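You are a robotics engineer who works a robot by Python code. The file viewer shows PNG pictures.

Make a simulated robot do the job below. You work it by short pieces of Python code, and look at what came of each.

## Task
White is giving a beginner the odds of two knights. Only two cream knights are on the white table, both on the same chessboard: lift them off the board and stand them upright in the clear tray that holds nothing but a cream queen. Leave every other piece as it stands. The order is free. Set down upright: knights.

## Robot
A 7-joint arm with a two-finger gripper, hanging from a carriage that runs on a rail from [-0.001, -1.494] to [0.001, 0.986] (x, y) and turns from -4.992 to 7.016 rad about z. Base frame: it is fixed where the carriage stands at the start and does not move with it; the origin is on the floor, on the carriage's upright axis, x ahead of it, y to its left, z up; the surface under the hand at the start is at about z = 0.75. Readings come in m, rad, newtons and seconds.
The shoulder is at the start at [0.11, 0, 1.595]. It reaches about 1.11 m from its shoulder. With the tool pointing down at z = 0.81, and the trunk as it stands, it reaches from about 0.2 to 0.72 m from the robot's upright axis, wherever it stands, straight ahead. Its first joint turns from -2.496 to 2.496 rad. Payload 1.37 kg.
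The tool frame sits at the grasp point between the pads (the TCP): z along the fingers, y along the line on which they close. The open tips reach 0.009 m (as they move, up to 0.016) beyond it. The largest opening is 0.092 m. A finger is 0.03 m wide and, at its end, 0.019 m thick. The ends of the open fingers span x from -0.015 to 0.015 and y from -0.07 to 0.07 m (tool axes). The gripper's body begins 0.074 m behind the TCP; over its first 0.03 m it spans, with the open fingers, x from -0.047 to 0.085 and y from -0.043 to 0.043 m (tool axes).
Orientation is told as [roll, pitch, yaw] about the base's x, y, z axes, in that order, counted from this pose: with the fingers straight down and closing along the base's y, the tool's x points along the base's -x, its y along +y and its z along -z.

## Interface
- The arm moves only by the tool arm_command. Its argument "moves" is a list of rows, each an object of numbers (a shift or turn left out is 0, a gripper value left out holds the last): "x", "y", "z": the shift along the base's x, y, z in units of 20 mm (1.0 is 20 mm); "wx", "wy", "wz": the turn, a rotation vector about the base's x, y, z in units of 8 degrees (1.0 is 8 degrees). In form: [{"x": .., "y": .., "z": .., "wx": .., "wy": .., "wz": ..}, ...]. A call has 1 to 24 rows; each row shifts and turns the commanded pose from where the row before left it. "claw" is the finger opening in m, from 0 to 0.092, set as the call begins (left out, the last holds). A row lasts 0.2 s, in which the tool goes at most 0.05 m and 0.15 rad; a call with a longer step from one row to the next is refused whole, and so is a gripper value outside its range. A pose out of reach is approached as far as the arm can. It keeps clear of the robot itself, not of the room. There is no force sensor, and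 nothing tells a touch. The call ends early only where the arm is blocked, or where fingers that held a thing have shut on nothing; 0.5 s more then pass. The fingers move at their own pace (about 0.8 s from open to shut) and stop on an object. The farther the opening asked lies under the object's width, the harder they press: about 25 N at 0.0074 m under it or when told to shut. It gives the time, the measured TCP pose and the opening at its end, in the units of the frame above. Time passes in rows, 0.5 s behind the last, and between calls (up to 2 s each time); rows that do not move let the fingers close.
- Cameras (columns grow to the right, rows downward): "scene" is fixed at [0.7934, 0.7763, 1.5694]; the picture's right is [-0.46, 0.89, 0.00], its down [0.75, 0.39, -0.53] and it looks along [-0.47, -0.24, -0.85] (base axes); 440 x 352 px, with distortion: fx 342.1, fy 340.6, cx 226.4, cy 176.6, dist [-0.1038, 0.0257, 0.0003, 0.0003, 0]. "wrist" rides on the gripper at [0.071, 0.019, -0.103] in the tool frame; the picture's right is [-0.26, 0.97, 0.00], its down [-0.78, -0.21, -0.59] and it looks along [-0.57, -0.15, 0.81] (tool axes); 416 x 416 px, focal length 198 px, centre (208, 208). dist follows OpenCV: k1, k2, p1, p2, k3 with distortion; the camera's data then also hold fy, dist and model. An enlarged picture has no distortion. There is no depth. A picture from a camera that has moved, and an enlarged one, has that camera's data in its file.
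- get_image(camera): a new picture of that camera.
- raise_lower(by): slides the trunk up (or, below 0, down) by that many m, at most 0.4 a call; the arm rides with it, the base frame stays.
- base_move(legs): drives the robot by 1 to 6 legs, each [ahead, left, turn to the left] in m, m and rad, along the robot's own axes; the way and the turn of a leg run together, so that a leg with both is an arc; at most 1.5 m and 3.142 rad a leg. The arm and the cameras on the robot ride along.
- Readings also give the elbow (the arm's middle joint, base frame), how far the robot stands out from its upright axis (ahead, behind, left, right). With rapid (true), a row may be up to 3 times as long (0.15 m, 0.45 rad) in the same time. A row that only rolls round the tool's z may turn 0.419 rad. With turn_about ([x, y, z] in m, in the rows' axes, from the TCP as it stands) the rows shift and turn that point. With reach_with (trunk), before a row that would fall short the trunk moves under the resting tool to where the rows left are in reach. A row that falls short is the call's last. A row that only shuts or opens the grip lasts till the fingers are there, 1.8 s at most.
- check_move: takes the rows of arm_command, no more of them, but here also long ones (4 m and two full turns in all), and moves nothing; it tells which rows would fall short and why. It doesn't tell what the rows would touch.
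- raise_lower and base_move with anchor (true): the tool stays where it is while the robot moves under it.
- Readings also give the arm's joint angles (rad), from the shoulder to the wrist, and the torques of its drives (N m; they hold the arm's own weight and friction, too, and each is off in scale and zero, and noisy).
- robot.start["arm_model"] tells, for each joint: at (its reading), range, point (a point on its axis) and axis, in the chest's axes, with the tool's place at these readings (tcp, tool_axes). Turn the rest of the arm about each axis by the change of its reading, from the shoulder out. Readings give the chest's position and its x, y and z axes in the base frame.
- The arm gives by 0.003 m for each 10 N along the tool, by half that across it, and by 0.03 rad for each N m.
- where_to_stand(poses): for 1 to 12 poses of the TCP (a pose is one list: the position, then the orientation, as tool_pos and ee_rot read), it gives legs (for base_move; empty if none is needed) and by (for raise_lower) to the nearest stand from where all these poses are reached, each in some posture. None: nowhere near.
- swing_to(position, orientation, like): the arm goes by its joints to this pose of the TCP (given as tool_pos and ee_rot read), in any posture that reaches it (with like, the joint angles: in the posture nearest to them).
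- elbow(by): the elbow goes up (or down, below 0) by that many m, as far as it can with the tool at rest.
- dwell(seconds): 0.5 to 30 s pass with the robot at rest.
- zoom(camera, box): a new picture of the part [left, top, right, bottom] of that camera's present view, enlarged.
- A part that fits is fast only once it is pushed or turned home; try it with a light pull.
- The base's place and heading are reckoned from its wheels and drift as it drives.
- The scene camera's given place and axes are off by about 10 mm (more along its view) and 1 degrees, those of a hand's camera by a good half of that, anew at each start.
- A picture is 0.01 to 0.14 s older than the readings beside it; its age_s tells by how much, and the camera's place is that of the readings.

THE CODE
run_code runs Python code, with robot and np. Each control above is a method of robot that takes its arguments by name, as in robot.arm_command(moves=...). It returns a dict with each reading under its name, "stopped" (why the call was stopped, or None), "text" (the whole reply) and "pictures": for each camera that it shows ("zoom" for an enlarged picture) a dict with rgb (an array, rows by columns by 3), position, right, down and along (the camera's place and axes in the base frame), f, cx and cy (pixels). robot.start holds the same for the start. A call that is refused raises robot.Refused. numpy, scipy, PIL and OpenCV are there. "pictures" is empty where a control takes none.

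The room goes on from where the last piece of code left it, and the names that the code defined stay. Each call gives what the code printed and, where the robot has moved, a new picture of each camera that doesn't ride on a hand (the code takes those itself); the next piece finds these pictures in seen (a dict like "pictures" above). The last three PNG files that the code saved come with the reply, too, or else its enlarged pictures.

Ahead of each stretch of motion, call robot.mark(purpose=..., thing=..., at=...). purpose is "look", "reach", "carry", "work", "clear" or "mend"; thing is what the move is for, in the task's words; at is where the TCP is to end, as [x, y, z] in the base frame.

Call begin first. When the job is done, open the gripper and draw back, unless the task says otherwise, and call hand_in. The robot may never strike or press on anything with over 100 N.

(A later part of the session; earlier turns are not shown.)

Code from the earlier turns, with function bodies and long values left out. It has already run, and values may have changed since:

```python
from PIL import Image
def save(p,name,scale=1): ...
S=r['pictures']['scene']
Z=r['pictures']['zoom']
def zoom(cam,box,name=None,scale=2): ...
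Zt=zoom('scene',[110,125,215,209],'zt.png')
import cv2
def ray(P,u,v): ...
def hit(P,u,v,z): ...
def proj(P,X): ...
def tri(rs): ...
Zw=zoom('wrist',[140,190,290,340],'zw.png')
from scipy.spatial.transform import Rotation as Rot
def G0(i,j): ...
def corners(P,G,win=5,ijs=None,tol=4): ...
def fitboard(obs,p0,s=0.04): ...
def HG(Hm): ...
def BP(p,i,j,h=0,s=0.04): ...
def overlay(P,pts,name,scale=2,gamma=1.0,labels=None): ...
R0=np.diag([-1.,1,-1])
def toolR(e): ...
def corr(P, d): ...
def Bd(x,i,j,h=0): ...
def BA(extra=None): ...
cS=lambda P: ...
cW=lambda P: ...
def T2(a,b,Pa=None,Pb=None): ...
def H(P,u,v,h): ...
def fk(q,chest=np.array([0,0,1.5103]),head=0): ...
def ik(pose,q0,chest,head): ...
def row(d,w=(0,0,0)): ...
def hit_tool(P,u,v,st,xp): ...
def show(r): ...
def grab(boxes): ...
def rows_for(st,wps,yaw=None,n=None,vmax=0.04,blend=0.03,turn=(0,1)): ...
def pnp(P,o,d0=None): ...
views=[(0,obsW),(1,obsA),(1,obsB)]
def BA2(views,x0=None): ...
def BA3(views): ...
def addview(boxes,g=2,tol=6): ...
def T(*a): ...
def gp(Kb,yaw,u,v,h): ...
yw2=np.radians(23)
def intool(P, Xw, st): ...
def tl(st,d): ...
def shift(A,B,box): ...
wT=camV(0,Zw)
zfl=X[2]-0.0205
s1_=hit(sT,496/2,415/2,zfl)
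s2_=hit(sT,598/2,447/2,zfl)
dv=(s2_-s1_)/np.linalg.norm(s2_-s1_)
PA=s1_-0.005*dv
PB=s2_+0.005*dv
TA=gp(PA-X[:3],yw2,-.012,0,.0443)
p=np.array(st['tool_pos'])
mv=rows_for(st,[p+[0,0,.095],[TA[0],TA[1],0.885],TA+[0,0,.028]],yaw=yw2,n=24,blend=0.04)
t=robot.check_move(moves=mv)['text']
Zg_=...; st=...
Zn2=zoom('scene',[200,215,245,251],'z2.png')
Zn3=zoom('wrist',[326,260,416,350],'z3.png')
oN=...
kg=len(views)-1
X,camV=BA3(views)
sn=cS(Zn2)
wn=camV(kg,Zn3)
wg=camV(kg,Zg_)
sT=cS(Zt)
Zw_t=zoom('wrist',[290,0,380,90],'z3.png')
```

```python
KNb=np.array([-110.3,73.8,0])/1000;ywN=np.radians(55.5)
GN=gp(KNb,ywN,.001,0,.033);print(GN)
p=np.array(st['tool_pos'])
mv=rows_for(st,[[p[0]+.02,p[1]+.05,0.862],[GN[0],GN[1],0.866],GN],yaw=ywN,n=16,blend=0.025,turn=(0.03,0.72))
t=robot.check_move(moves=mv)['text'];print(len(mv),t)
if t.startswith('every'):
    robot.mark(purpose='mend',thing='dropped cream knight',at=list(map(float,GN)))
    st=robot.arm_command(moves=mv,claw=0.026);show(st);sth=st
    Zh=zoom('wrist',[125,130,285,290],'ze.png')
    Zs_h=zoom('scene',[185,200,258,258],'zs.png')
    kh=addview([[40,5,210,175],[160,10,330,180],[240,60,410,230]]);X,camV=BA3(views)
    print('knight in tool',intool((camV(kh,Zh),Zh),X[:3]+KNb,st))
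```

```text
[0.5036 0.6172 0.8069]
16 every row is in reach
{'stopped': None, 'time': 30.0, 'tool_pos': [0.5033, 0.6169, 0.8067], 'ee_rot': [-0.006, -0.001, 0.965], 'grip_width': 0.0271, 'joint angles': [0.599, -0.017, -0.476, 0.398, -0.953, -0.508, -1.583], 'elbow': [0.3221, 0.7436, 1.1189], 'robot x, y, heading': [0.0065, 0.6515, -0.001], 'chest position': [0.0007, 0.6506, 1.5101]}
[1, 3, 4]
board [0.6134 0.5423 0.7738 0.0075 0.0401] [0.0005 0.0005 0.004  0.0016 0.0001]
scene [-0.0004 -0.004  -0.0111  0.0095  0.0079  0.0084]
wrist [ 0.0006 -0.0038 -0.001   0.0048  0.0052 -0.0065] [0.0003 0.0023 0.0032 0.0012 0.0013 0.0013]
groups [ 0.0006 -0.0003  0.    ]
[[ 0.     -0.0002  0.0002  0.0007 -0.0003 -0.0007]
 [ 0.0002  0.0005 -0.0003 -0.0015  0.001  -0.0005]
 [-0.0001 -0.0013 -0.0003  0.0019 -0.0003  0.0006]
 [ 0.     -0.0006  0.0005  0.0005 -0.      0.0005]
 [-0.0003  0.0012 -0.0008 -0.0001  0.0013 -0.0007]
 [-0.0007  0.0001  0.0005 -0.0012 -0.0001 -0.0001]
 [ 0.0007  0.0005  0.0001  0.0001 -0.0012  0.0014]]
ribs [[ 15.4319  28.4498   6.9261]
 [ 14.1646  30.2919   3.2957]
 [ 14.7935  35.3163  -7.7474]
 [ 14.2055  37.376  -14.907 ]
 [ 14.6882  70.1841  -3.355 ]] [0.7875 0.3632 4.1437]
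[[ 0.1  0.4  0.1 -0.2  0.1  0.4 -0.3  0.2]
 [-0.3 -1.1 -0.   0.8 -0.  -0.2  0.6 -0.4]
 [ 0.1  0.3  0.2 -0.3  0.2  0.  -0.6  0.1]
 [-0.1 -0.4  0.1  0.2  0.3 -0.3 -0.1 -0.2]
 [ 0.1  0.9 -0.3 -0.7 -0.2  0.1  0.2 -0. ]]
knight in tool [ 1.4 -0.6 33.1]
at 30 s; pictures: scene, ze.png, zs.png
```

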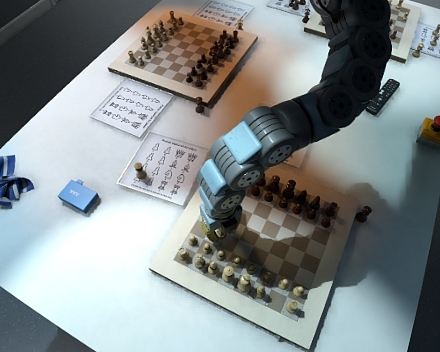

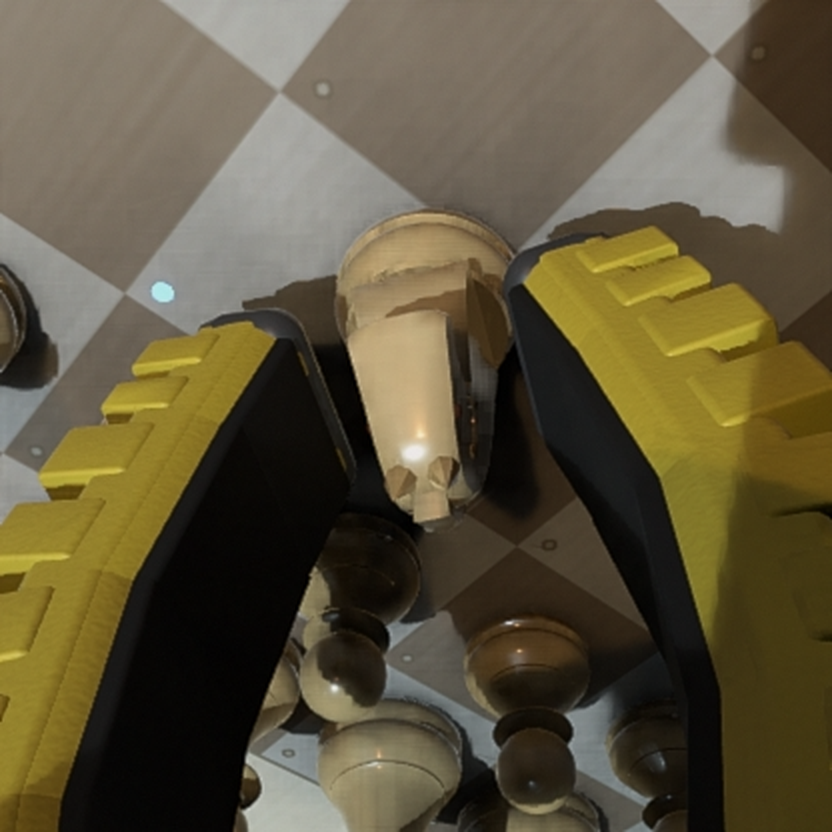

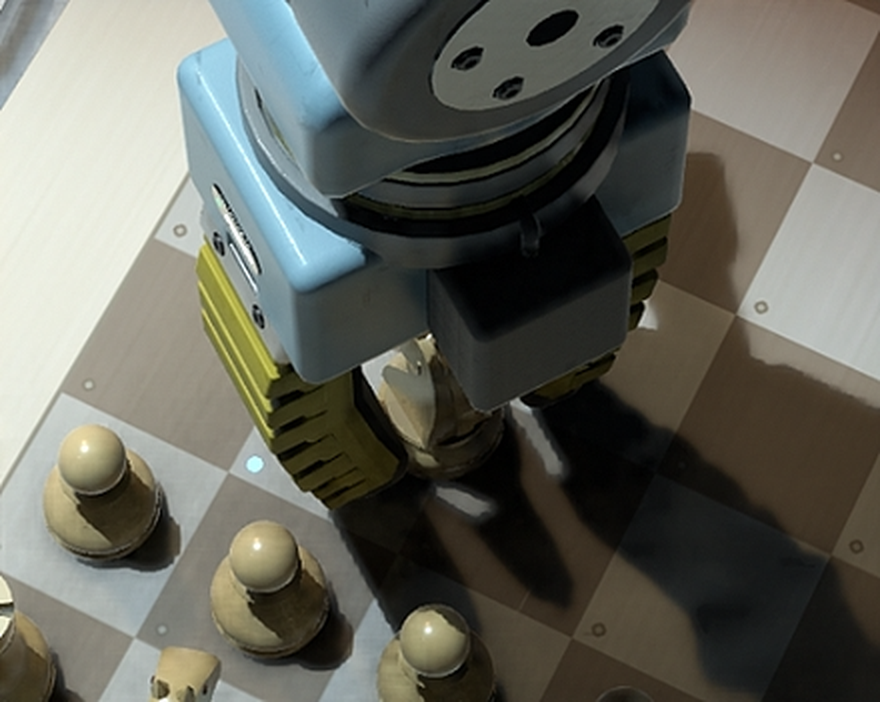

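```python
st=robot.arm_command(moves=[row([0,0,0])],claw=0.0095);show(st);sti=st
Zi=zoom('wrist',[170,160,250,240],'ze.png')
Zs_i=zoom('scene',[185,200,258,258],'zs.png')
```

```text
{'stopped': None, 'time': 30.6, 'tool_pos': [0.5032, 0.6169, 0.8067], 'ee_rot': [-0.006, -0.001, 0.965], 'grip_width': 0.0122, 'joint angles': [0.599, -0.017, -0.476, 0.398, -0.951, -0.508, -1.583], 'elbow': [0.3221, 0.7436, 1.1189], 'robot x, y, heading': [0.0065, 0.6515, -0.001], 'chest position': [0.0006, 0.6506, 1.5101]}
at 31 s; pictures: scene, ze.png, zs.png
```

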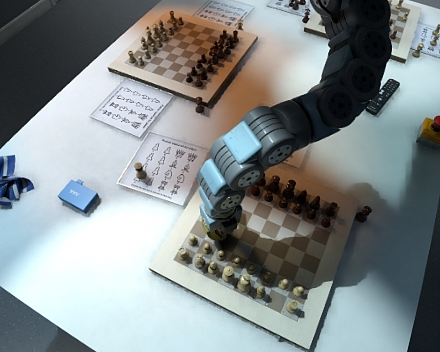

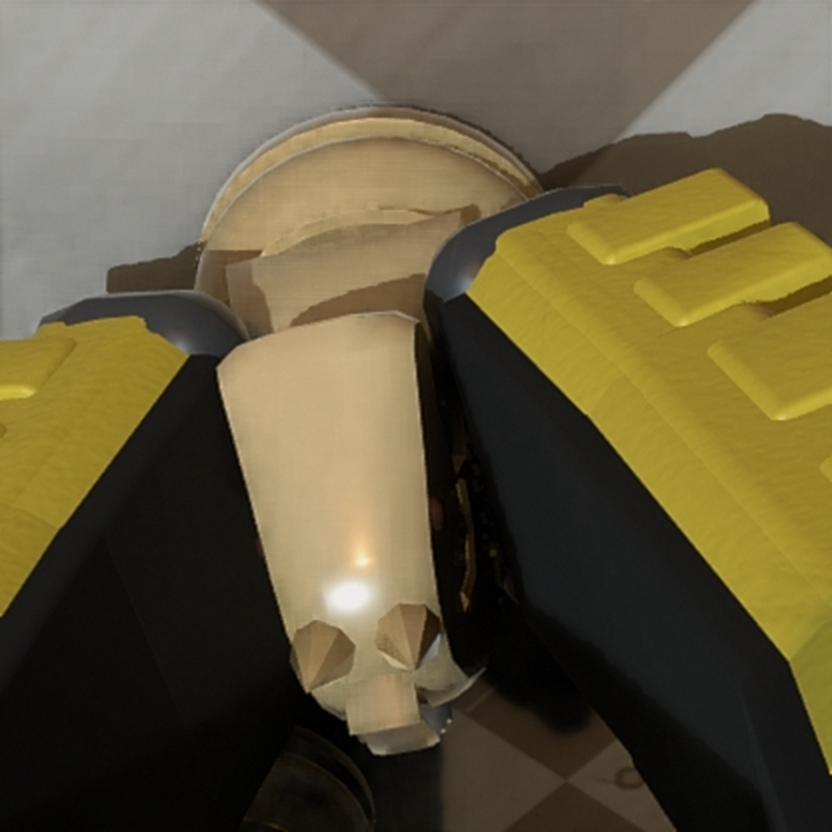

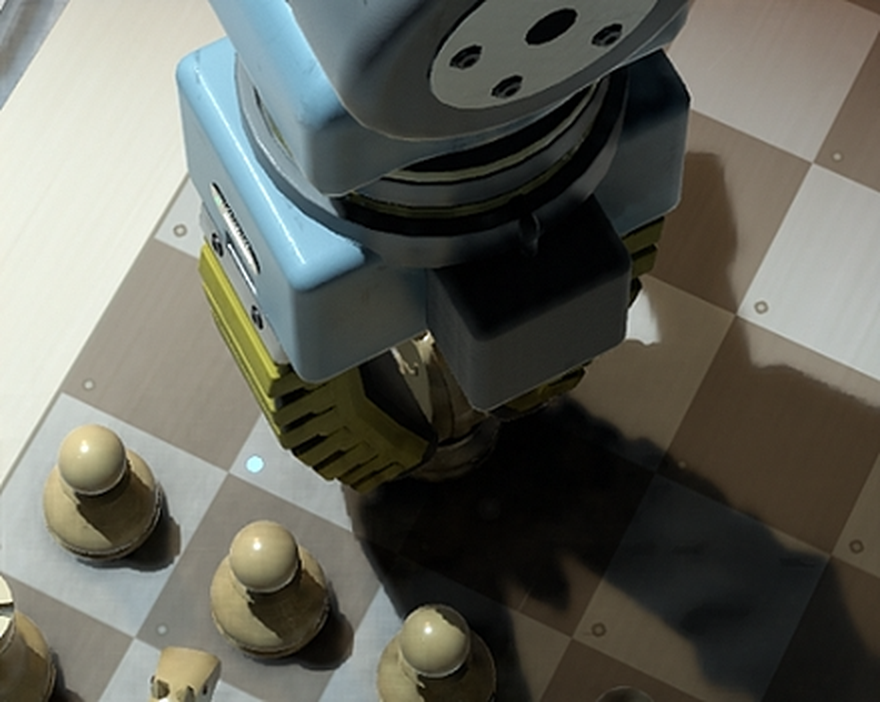

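```python
ywT=np.radians(20)
TA=gp(PA-X[:3],ywT,.001,0,.033);print(TA)
robot.mark(purpose='carry',thing='cream knight from g1',at=list(map(float,TA)))
p=np.array(st['tool_pos'])
st=robot.arm_command(moves=rows_for(st,[p+[-.004,-.002,.022]],n=3));show(st);stj=st
r=robot.zoom(camera='wrist',box=[170,160,250,240]);Zj=r['pictures']['zoom'];save(Zj,'ze.png',2);print(r.get('time'))
print('ears',shift(Zi,Zj,[290,590,445,700]),'nose',shift(Zi,Zj,[240,250,420,400]))
Zs_j=zoom('scene',[185,200,258,258],'zs.png')
```

```text
[0.4012 0.3857 0.7859]
{'stopped': None, 'time': 31.8, 'tool_pos': [0.4997, 0.6147, 0.8291], 'ee_rot': [-0.01, -0.005, 0.965], 'grip_width': 0.0107, 'joint angles': [0.562, -0.021, -0.508, 0.422, -1.011, -0.522, -1.632], 'elbow': [0.3242, 0.7504, 1.1341], 'robot x, y, heading': [0.0065, 0.6515, -0.001], 'chest position': [0.0007, 0.6505, 1.5097]}
None
ears (0.459, array([-9.1891, -3.018 ], dtype=float32)) nose None
at 32 s; pictures: scene, ze.png, zs.png
```

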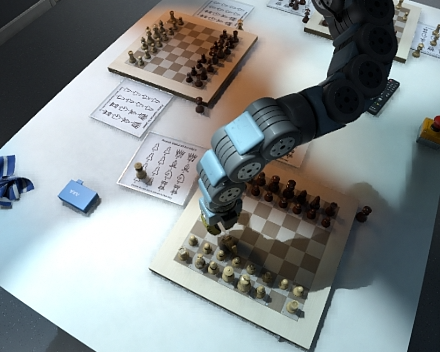

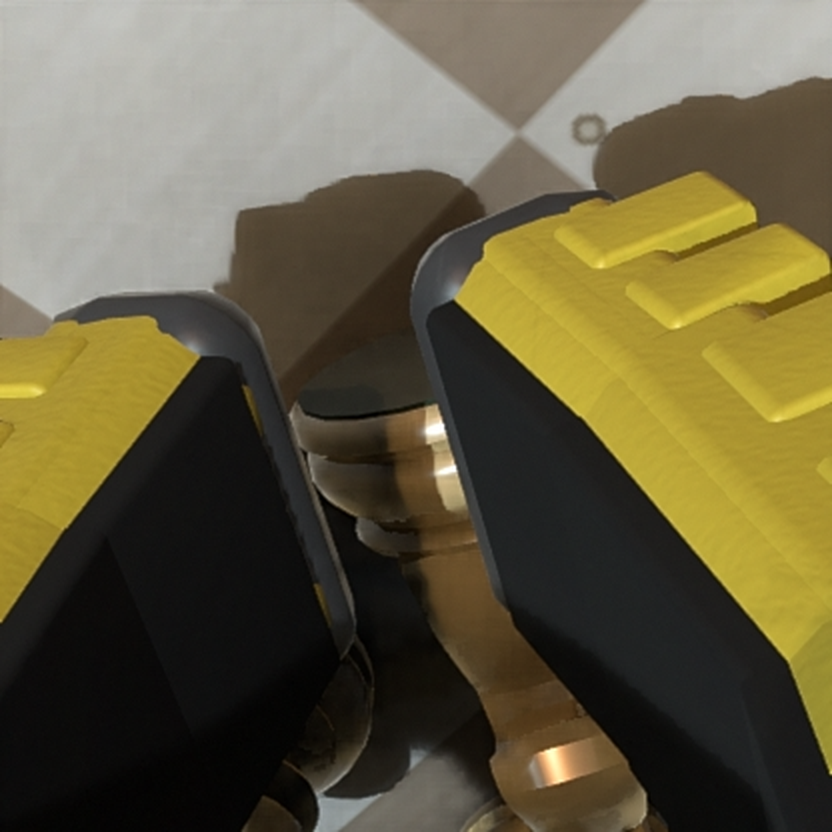

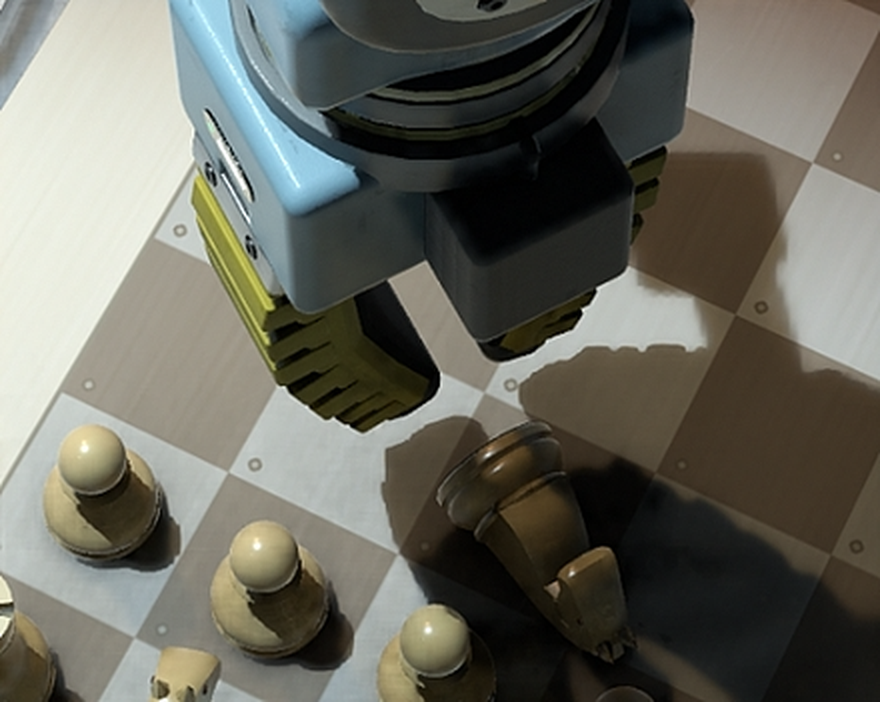

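```python
r=robot.get_image(camera='wrist');Wk=r['pictures']['wrist'];save(Wk,'w.png',2);print(r['text'])
Zk=zoom('wrist',[160,170,280,290],'ze.png')
Zs_k=zoom('scene',[207,226,252,262],'zs.png')
```

```text
taken
at 33 s; pictures: w.png, ze.png, zs.png
```

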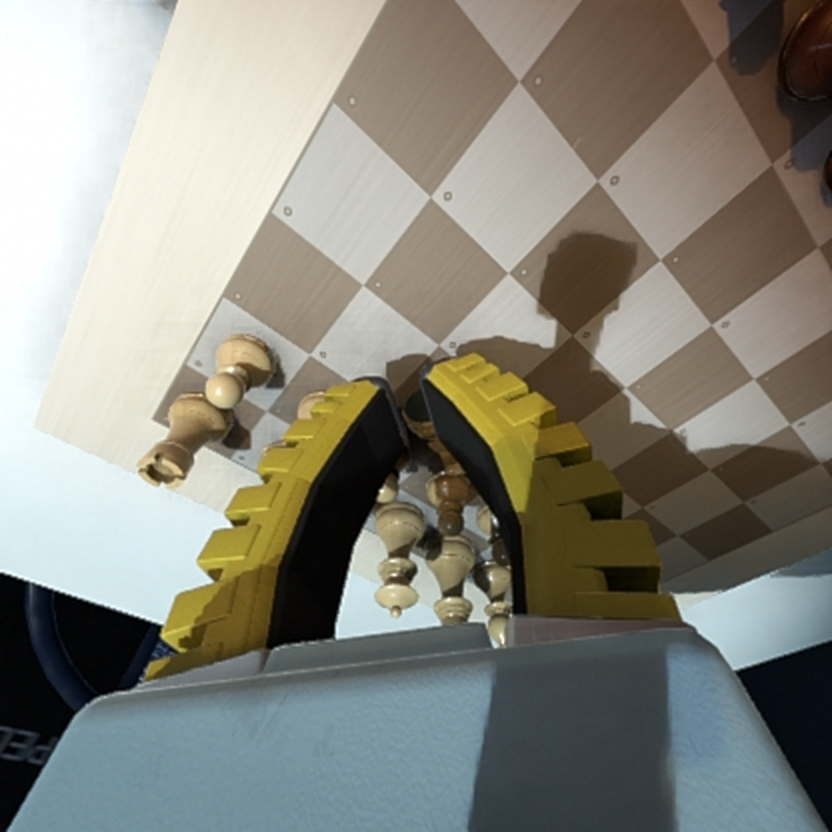

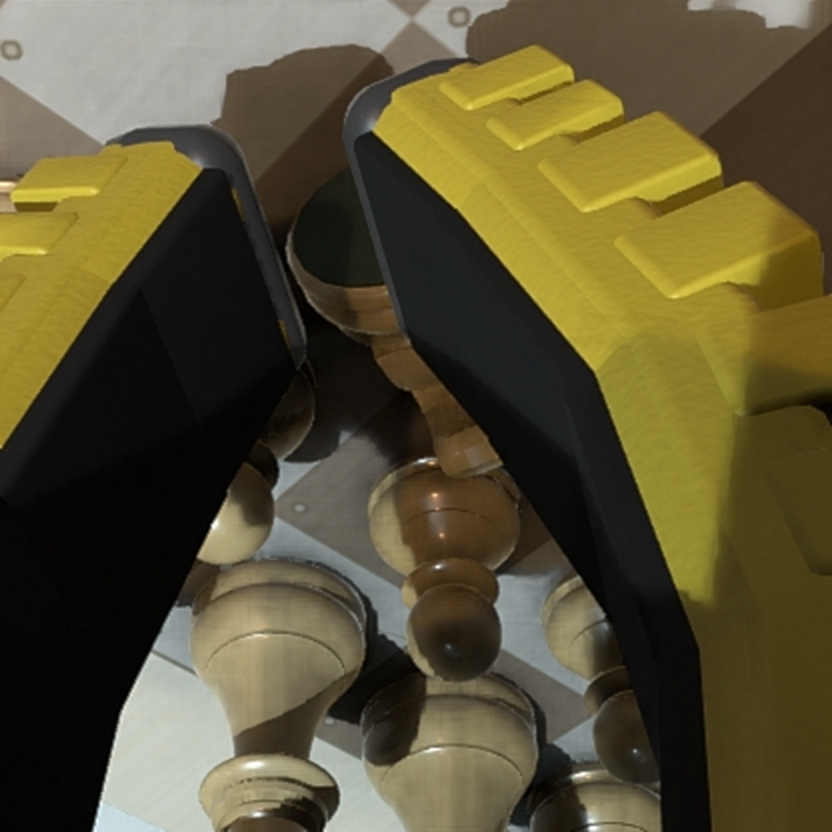

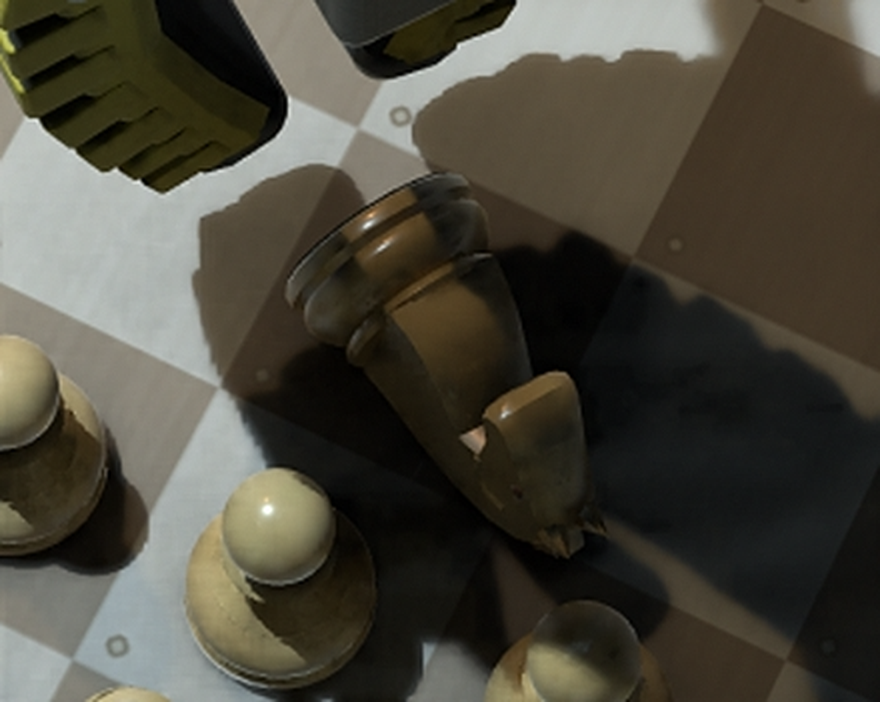

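```python
oK=corners(Wk,lambda i,j:proj(cW(Wk),Bd(X,i,j))-.5,win=4);print(len(oK))
dk,e=pnp(Wk,oK);print(dk-X[11:17],e)
wk=corr(Zk,dk);sk=cS(Zs_k)
print('rim L',H(Zs_k,289,298,.0135),'rim R',H(Zs_k,468,182,.0135))
print('ears',H(Zs_k,565,560,.013),H(Zs_k,607,537,.013))
print('noseL',T((sk,490,420),(wk,446,472)),H(Zs_k,487,420,.028),H(Zs_k,568,376,.028))
B0=(H(Zs_k,289,298,.0135)+H(Zs_k,468,182,.0135))/2;E0=(H(Zs_k,565,560,.013)+H(Zs_k,607,537,.013))/2
ax=(E0-B0)[:2];print(np.linalg.norm(ax),np.degrees(np.arctan2(ax[1],ax[0])));ax/=np.linalg.norm(ax);vx=np.array([-ax[1],ax[0]])
Zn=zoom('scene',[160,205,330,341],'z.png')
pawns={n:H(Z,u,v,.0265) for n,(u,v) in dict(a=(174,166),b=(246,206),c=(317,240),d=(397,273),e=(471,309),f=(552,352),g=(637,388),h=(714,426)).items()}
for n,p in pawns.items(): print(n,p,'a,v',round((p-B0)[:2]@ax+2,1),round((p-B0)[:2]@vx,1))
for n,b in dict(b=[222,188,278,248],c=[292,222,346,282],d=[370,256,424,316]).items(): print(n,shift(Z,Zn,b))
im=np.asarray(Zs_k['rgb']).astype(float)/255
Image.fromarray(cv2.resize((np.clip(im[70:300,120:340]*1.8,0,1)**0.6*255).astype(np.uint8),None,fx=4,fy=4,interpolation=cv2.INTER_CUBIC)).save('prof.png')
```

```text
15
[ 0.0002  0.0014 -0.001  -0.0028  0.0011  0.0017] 0.12419382130524578
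rim L [-91.1081  84.4809  13.5   ] rim R [-115.6311   97.7744   13.5   ]
ears [-76.2874 131.034   13.    ] [-81.349  134.4098  13.    ]
noseL (array([-84.1, 116.8,  26.2]), array([0.38, 0.38])) [-83.1025 116.4723  28.    ] [-92.8144 122.9051  28.    ]
48.299669109970004 59.4483922023238
a [-60.9763  19.4175  26.5   ] a,v -38.2 -73.0
b [-59.0246  60.7243  26.5   ] a,v -1.6 -53.6
c [-59.5369  99.1668  26.5   ] a,v 31.2 -33.7
d [-62.4095 140.3515  26.5   ] a,v 65.2 -10.3
e [-62.6511 178.7659  26.5   ] a,v 98.2 9.5
f [-61.3818 220.4768  26.5   ] a,v 134.7 29.6
g [-63.9118 261.5338  26.5   ] a,v 168.8 52.6
h [-63.9124 298.7768  26.5   ] a,v 200.9 71.6
b (0.993, array([-0.0324, -0.0596], dtype=float32))
c (0.552, array([0.2263, 0.6153], dtype=float32))
d (0.472, array([0.5941, 4.6095], dtype=float32))
at 33 s; pictures: z.png, prof.png
```

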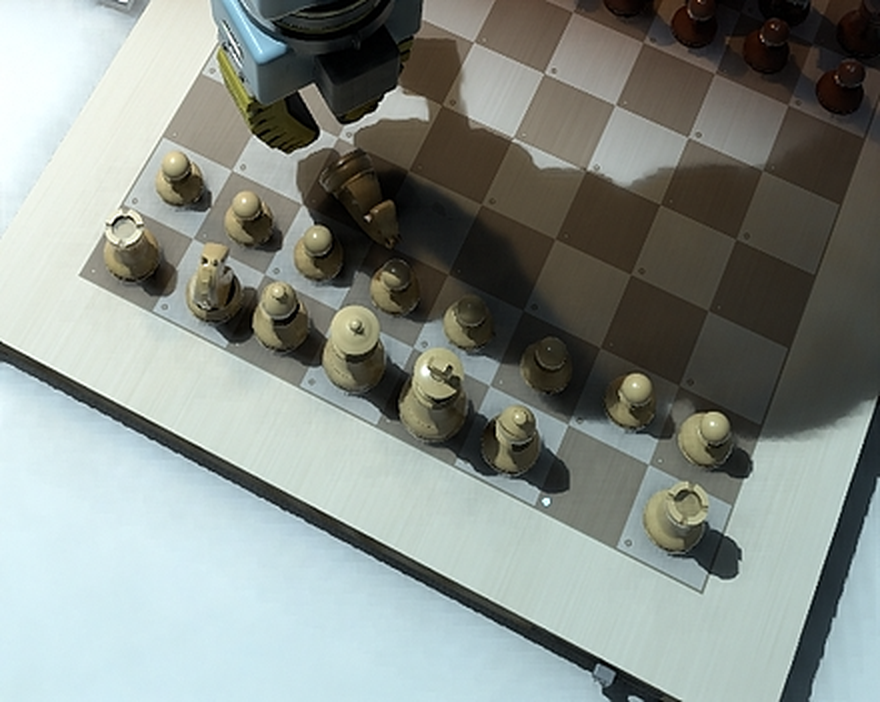

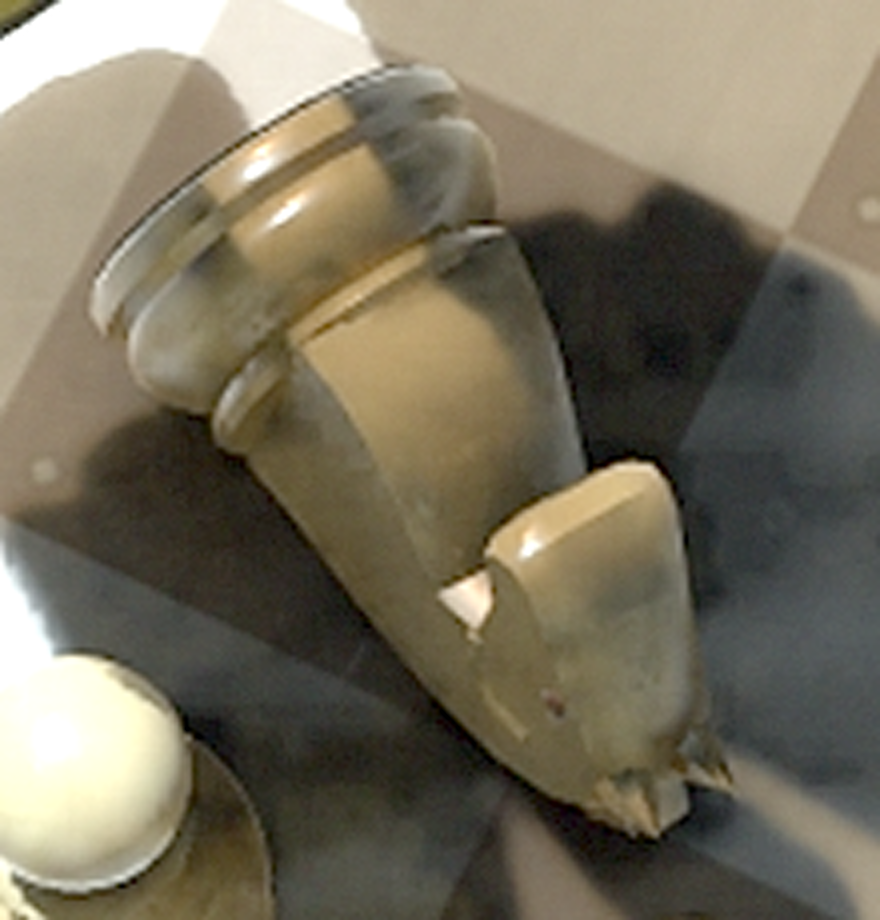

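```python
ywL=np.radians(59.5);Lb=np.r_[B0[:2]/1000,0]
GL=gp(Lb,ywL,-.003,0,.0215);print(GL)
mv=rows_for(st,[[GL[0],GL[1],st['tool_pos'][2]-.002],GL],yaw=ywL,n=7,blend=0.008,turn=(0,0.5))
t=robot.check_move(moves=mv)['text'];print(t)
if t.startswith('every'):
    robot.mark(purpose='mend',thing='fallen cream knight',at=list(map(float,GL)))
    st=robot.arm_command(moves=mv,claw=0.036);show(st);stl=st
    Zl=zoom('wrist',[125,130,285,290],'ze.png')
    Zs_l=zoom('scene',[190,208,263,266],'zs.png')
```

```text
[0.5086 0.6308 0.7953]
every row is in reach
{'stopped': None, 'time': 34.4, 'tool_pos': [0.5088, 0.6307, 0.7951], 'ee_rot': [0.006, 0.003, 1.038], 'grip_width': 0.0368, 'joint angles': [0.616, -0.014, -0.475, 0.375, -0.956, -0.497, -1.595], 'elbow': [0.3277, 0.7472, 1.1137], 'robot x, y, heading': [0.0065, 0.6515, -0.001], 'chest position': [0.0006, 0.6506, 1.5097]}
at 34 s; pictures: scene, ze.png, zs.png
```

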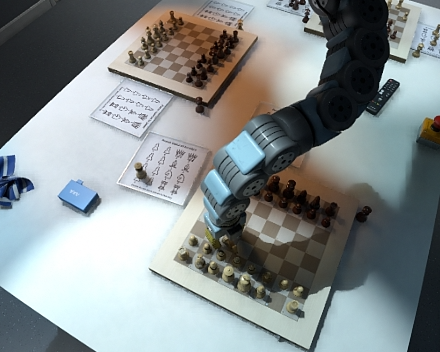

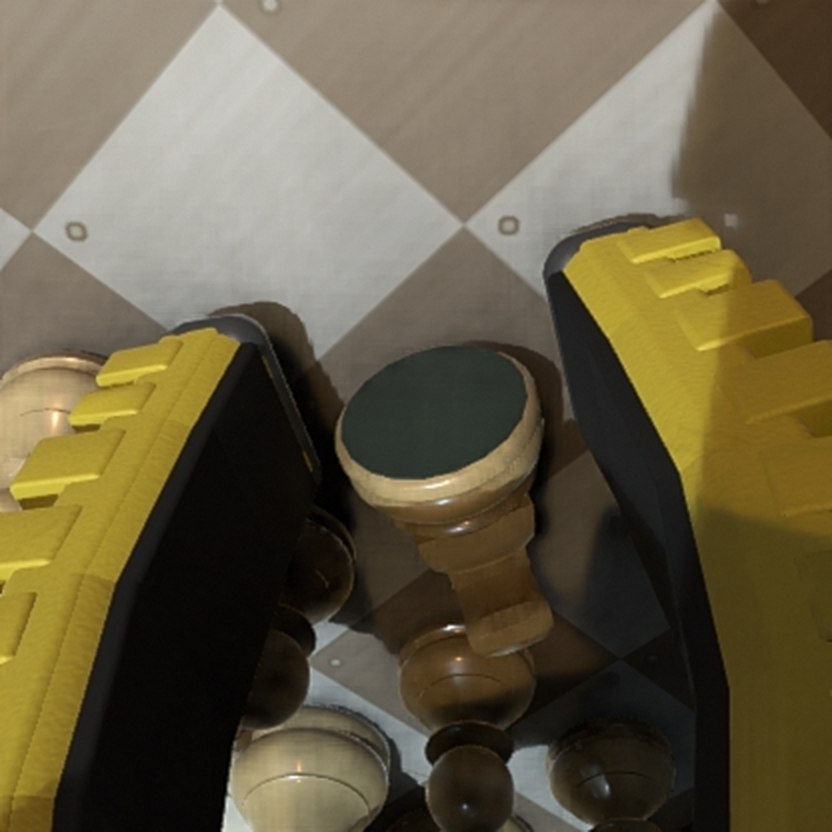

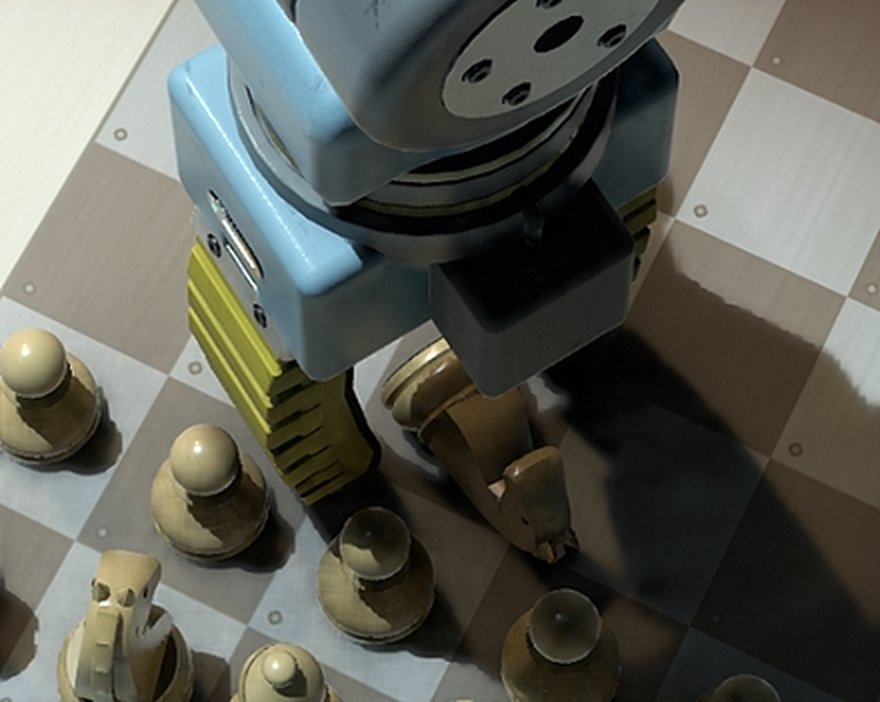

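```python
st=robot.arm_command(moves=[row([0,0,0])],claw=0.019);show(st);stm=st
Zm=zoom('wrist',[160,165,270,275],'ze.png')
Zs_m=zoom('scene',[190,208,263,266],'zs.png')
```

```text
{'stopped': None, 'time': 35.2, 'tool_pos': [0.5094, 0.6299, 0.795], 'ee_rot': [0.006, 0.001, 1.038], 'grip_width': 0.0235, 'joint angles': [0.614, -0.014, -0.475, 0.375, -0.956, -0.499, -1.597], 'elbow': [0.3263, 0.744, 1.1153], 'robot x, y, heading': [0.0065, 0.6515, -0.001], 'chest position': [0.0006, 0.6506, 1.5097]}
at 35 s; pictures: scene, ze.png, zs.png
```

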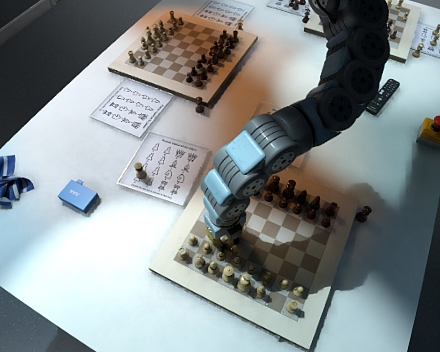

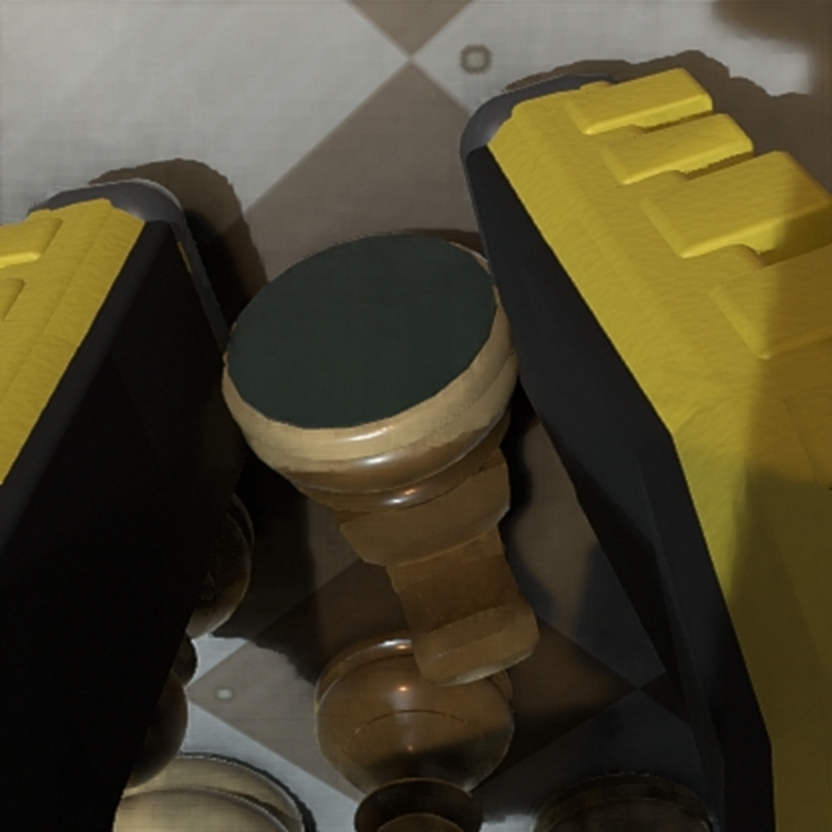

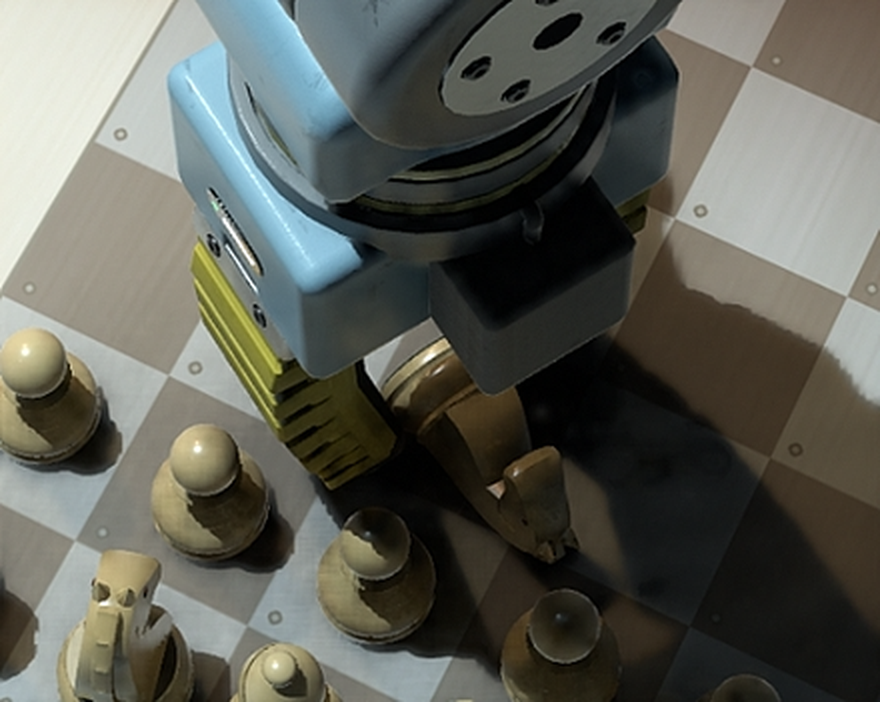

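```python
p=np.array(st['tool_pos']);tgt=p+[-.055,-.035,.010]
robot.mark(purpose='mend',thing='fallen cream knight',at=list(map(float,tgt)))
st=robot.arm_command(moves=rows_for(st,[p+[-.008,-.008,.007],tgt],n=5,blend=0.01));show(st);stn=st
Zn_=zoom('wrist',[160,165,270,275],'ze.png')
Zs_n=zoom('scene',[185,185,258,243],'zs.png')
print('base',shift(Zm,Zn_,[260,380,490,520]),'nose',shift(Zm,Zn_,[410,590,520,670]))
```

```text
{'stopped': None, 'time': 36.7, 'tool_pos': [0.4549, 0.5953, 0.8069], 'ee_rot': [0.005, 0.003, 1.039], 'grip_width': 0.0235, 'joint angles': [0.579, -0.051, -0.475, 0.447, -0.939, -0.518, -1.798], 'elbow': [0.2955, 0.7458, 1.1159], 'robot x, y, heading': [0.0065, 0.6515, -0.001], 'chest position': [0.0006, 0.6506, 1.5096]}
base (0.825, array([-0.0016, -0.6909], dtype=float32)) nose (0.874, array([ 0.5061, -0.4596], dtype=float32))
at 37 s; pictures: scene, ze.png, zs.png
```

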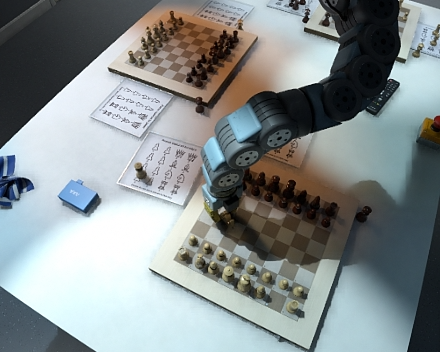

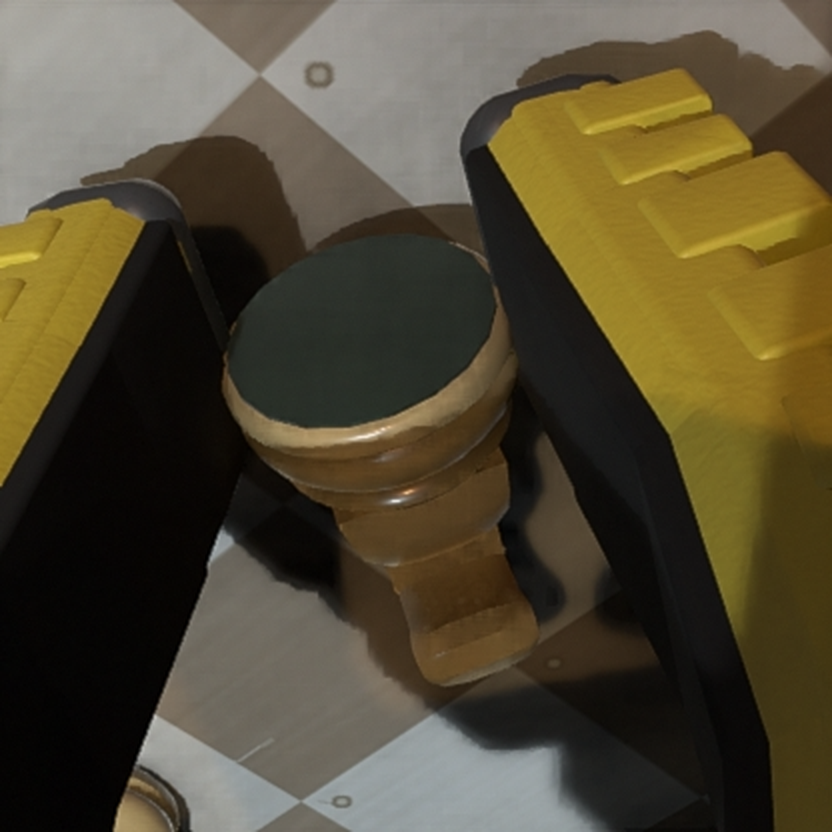

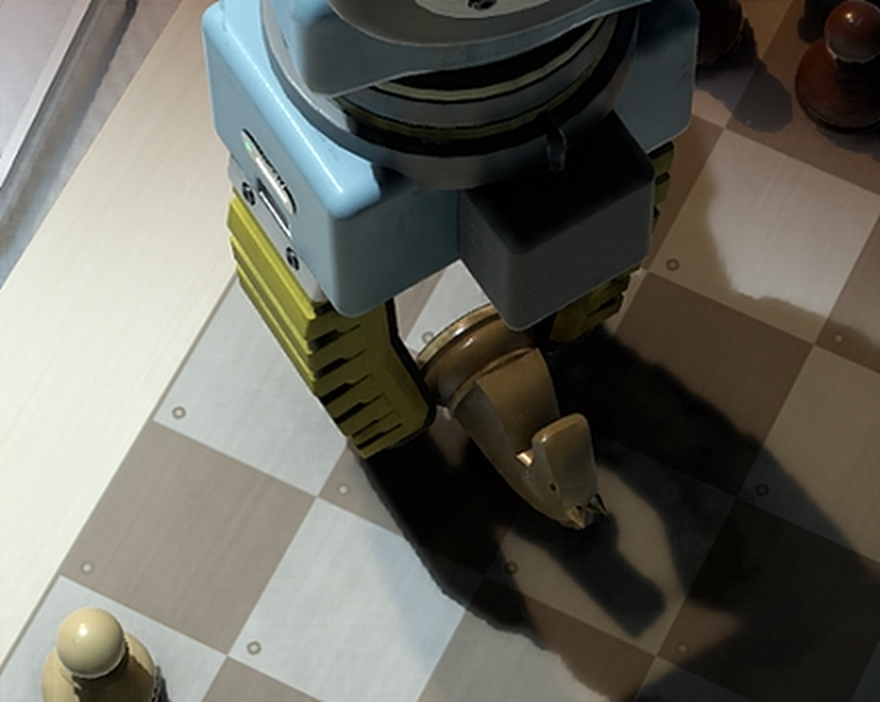

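```python
zfl=X[2]-0.0208
sS=cS(S)
for n,(u,v) in dict(darkqueen=(499,275),trayL_r=(438,241),trayL_b=(352,347),trayP_l=(590,368),trayP_t=(650,253),board2=(520,258)).items(): print(n,hit(sS,u/2.5,v/2.5,0.758))
print('wall top',T((cS(Zt),831,202),(camV(kg,Zw_t),618,48)))
def Rlean(phi,lam):  # lam>0: hand's body leans toward direction phi
    return Rot.from_euler('z',phi).as_matrix()@Rot.from_euler('y',lam).as_matrix()@R0
def longrows(st,poses):
    p=np.array(st['tool_pos']);R=toolR(st['ee_rot']);out=[]
    for q,Rq in poses:
        out.append(row(np.array(q)-p,Rot.from_matrix(Rq@R.T).as_rotvec()));p,R=np.array(q),Rq
    return out
d=np.radians
for phi in(0,10,20,30,45):
  for x0 in (0.325,0.40):
    ph=d(phi);e=np.array([np.cos(ph),np.sin(ph),0]);L=np.array([x0,0.40,zfl])
    poses=[(L+[0,0,.06],Rlean(ph,0)),(L+[0,0,.0215],Rlean(ph,0)),(L+e*.05+[0,0,.022],Rlean(ph,d(28))),(L+e*.04+[0,0,.06],Rlean(ph,d(-20))),(L+e*.02+[0,0,.06],Rlean(ph,d(-62))),(L+e*.02+[0,0,.049],Rlean(ph,d(-62))),(L-e*.02+[0,0,.10],Rlean(ph,d(-55))),([0.58,0.60,0.87],Rlean(d(25),0)),([0.58,0.60,0.817],Rlean(d(25),0))]
    print(phi,x0,robot.check_move(moves=longrows(st,poses))['text'])
```

```text
darkqueen [0.1419 0.348  0.758 ]
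trayL_r [0.1244 0.2434 0.758 ]
trayL_b [0.3288 0.2451 0.758 ]
trayP_l [0.2252 0.521  0.758 ]
trayP_t [0.0152 0.5072 0.758 ]
board2 [0.1025 0.3576 0.758 ]
wall top (array([-343.6,  -88.5,  -12.5]), array([0.66, 0.66]))
0 0.325 every row is in reach
0 0.4 every row is in reach
10 0.325 every row is in reach
10 0.4 every row is in reach
20 0.325 every row is in reach
20 0.4 every row is in reach
30 0.325 every row is in reach
30 0.4 every row is in reach
45 0.325 every row is in reach
45 0.4 every row is in reach
at 37 s; pictures: scene
```

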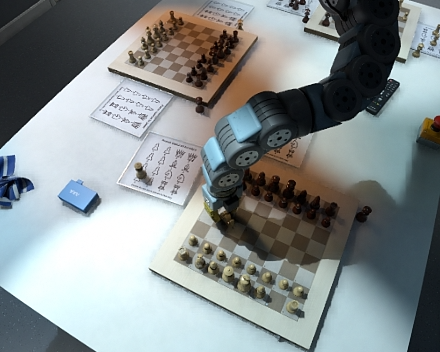

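```python
ph=d(20);eph=np.array([np.cos(ph),np.sin(ph),0])
L=np.array([PA[0],PA[1],zfl])-0.043*eph;TL=L+[0,0,.0218];print(TL)
p=np.array(st['tool_pos'])
mv=rows_for(st,[p+[-.02,-.05,.008],[TL[0],TL[1],0.812],TL],yaw=ph,n=14,blend=0.03,turn=(0.05,0.8))
t=robot.check_move(moves=mv)['text'];print(t)
if t.startswith('every'):
    robot.mark(purpose='mend',thing='fallen cream knight',at=list(map(float,TL)))
    st=robot.arm_command(moves=mv);show(st);sto=st
    Zo=zoom('wrist',[160,165,270,275],'ze.png')
    Wo=robot.get_image(camera='wrist')['pictures']['wrist'];save(Wo,'w.png',2)
    Zs_o=zoom('scene',[140,128,213,186],'zs.png')
    print('base',shift(Zm,Zo,[260,380,490,520]),'nose',shift(Zm,Zo,[410,590,520,670]))
```

```text
[0.3598 0.3706 0.7748]
every row is in reach
{'stopped': None, 'time': 39.8, 'tool_pos': [0.3585, 0.3697, 0.7763], 'ee_rot': [0.002, -0.003, 0.354], 'grip_width': 0.0249, 'joint angles': [1.222, -0.014, -0.34, 0.41, -0.681, -0.529, -1.623], 'elbow': [0.2908, 0.5831, 1.079], 'robot x, y, heading': [0.0065, 0.6515, -0.001], 'chest position': [0.0003, 0.651, 1.5094]}
base (0.43, array([23.9912,  1.4589], dtype=float32)) nose None
at 40 s; pictures: scene, ze.png, w.png, zs.png
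```

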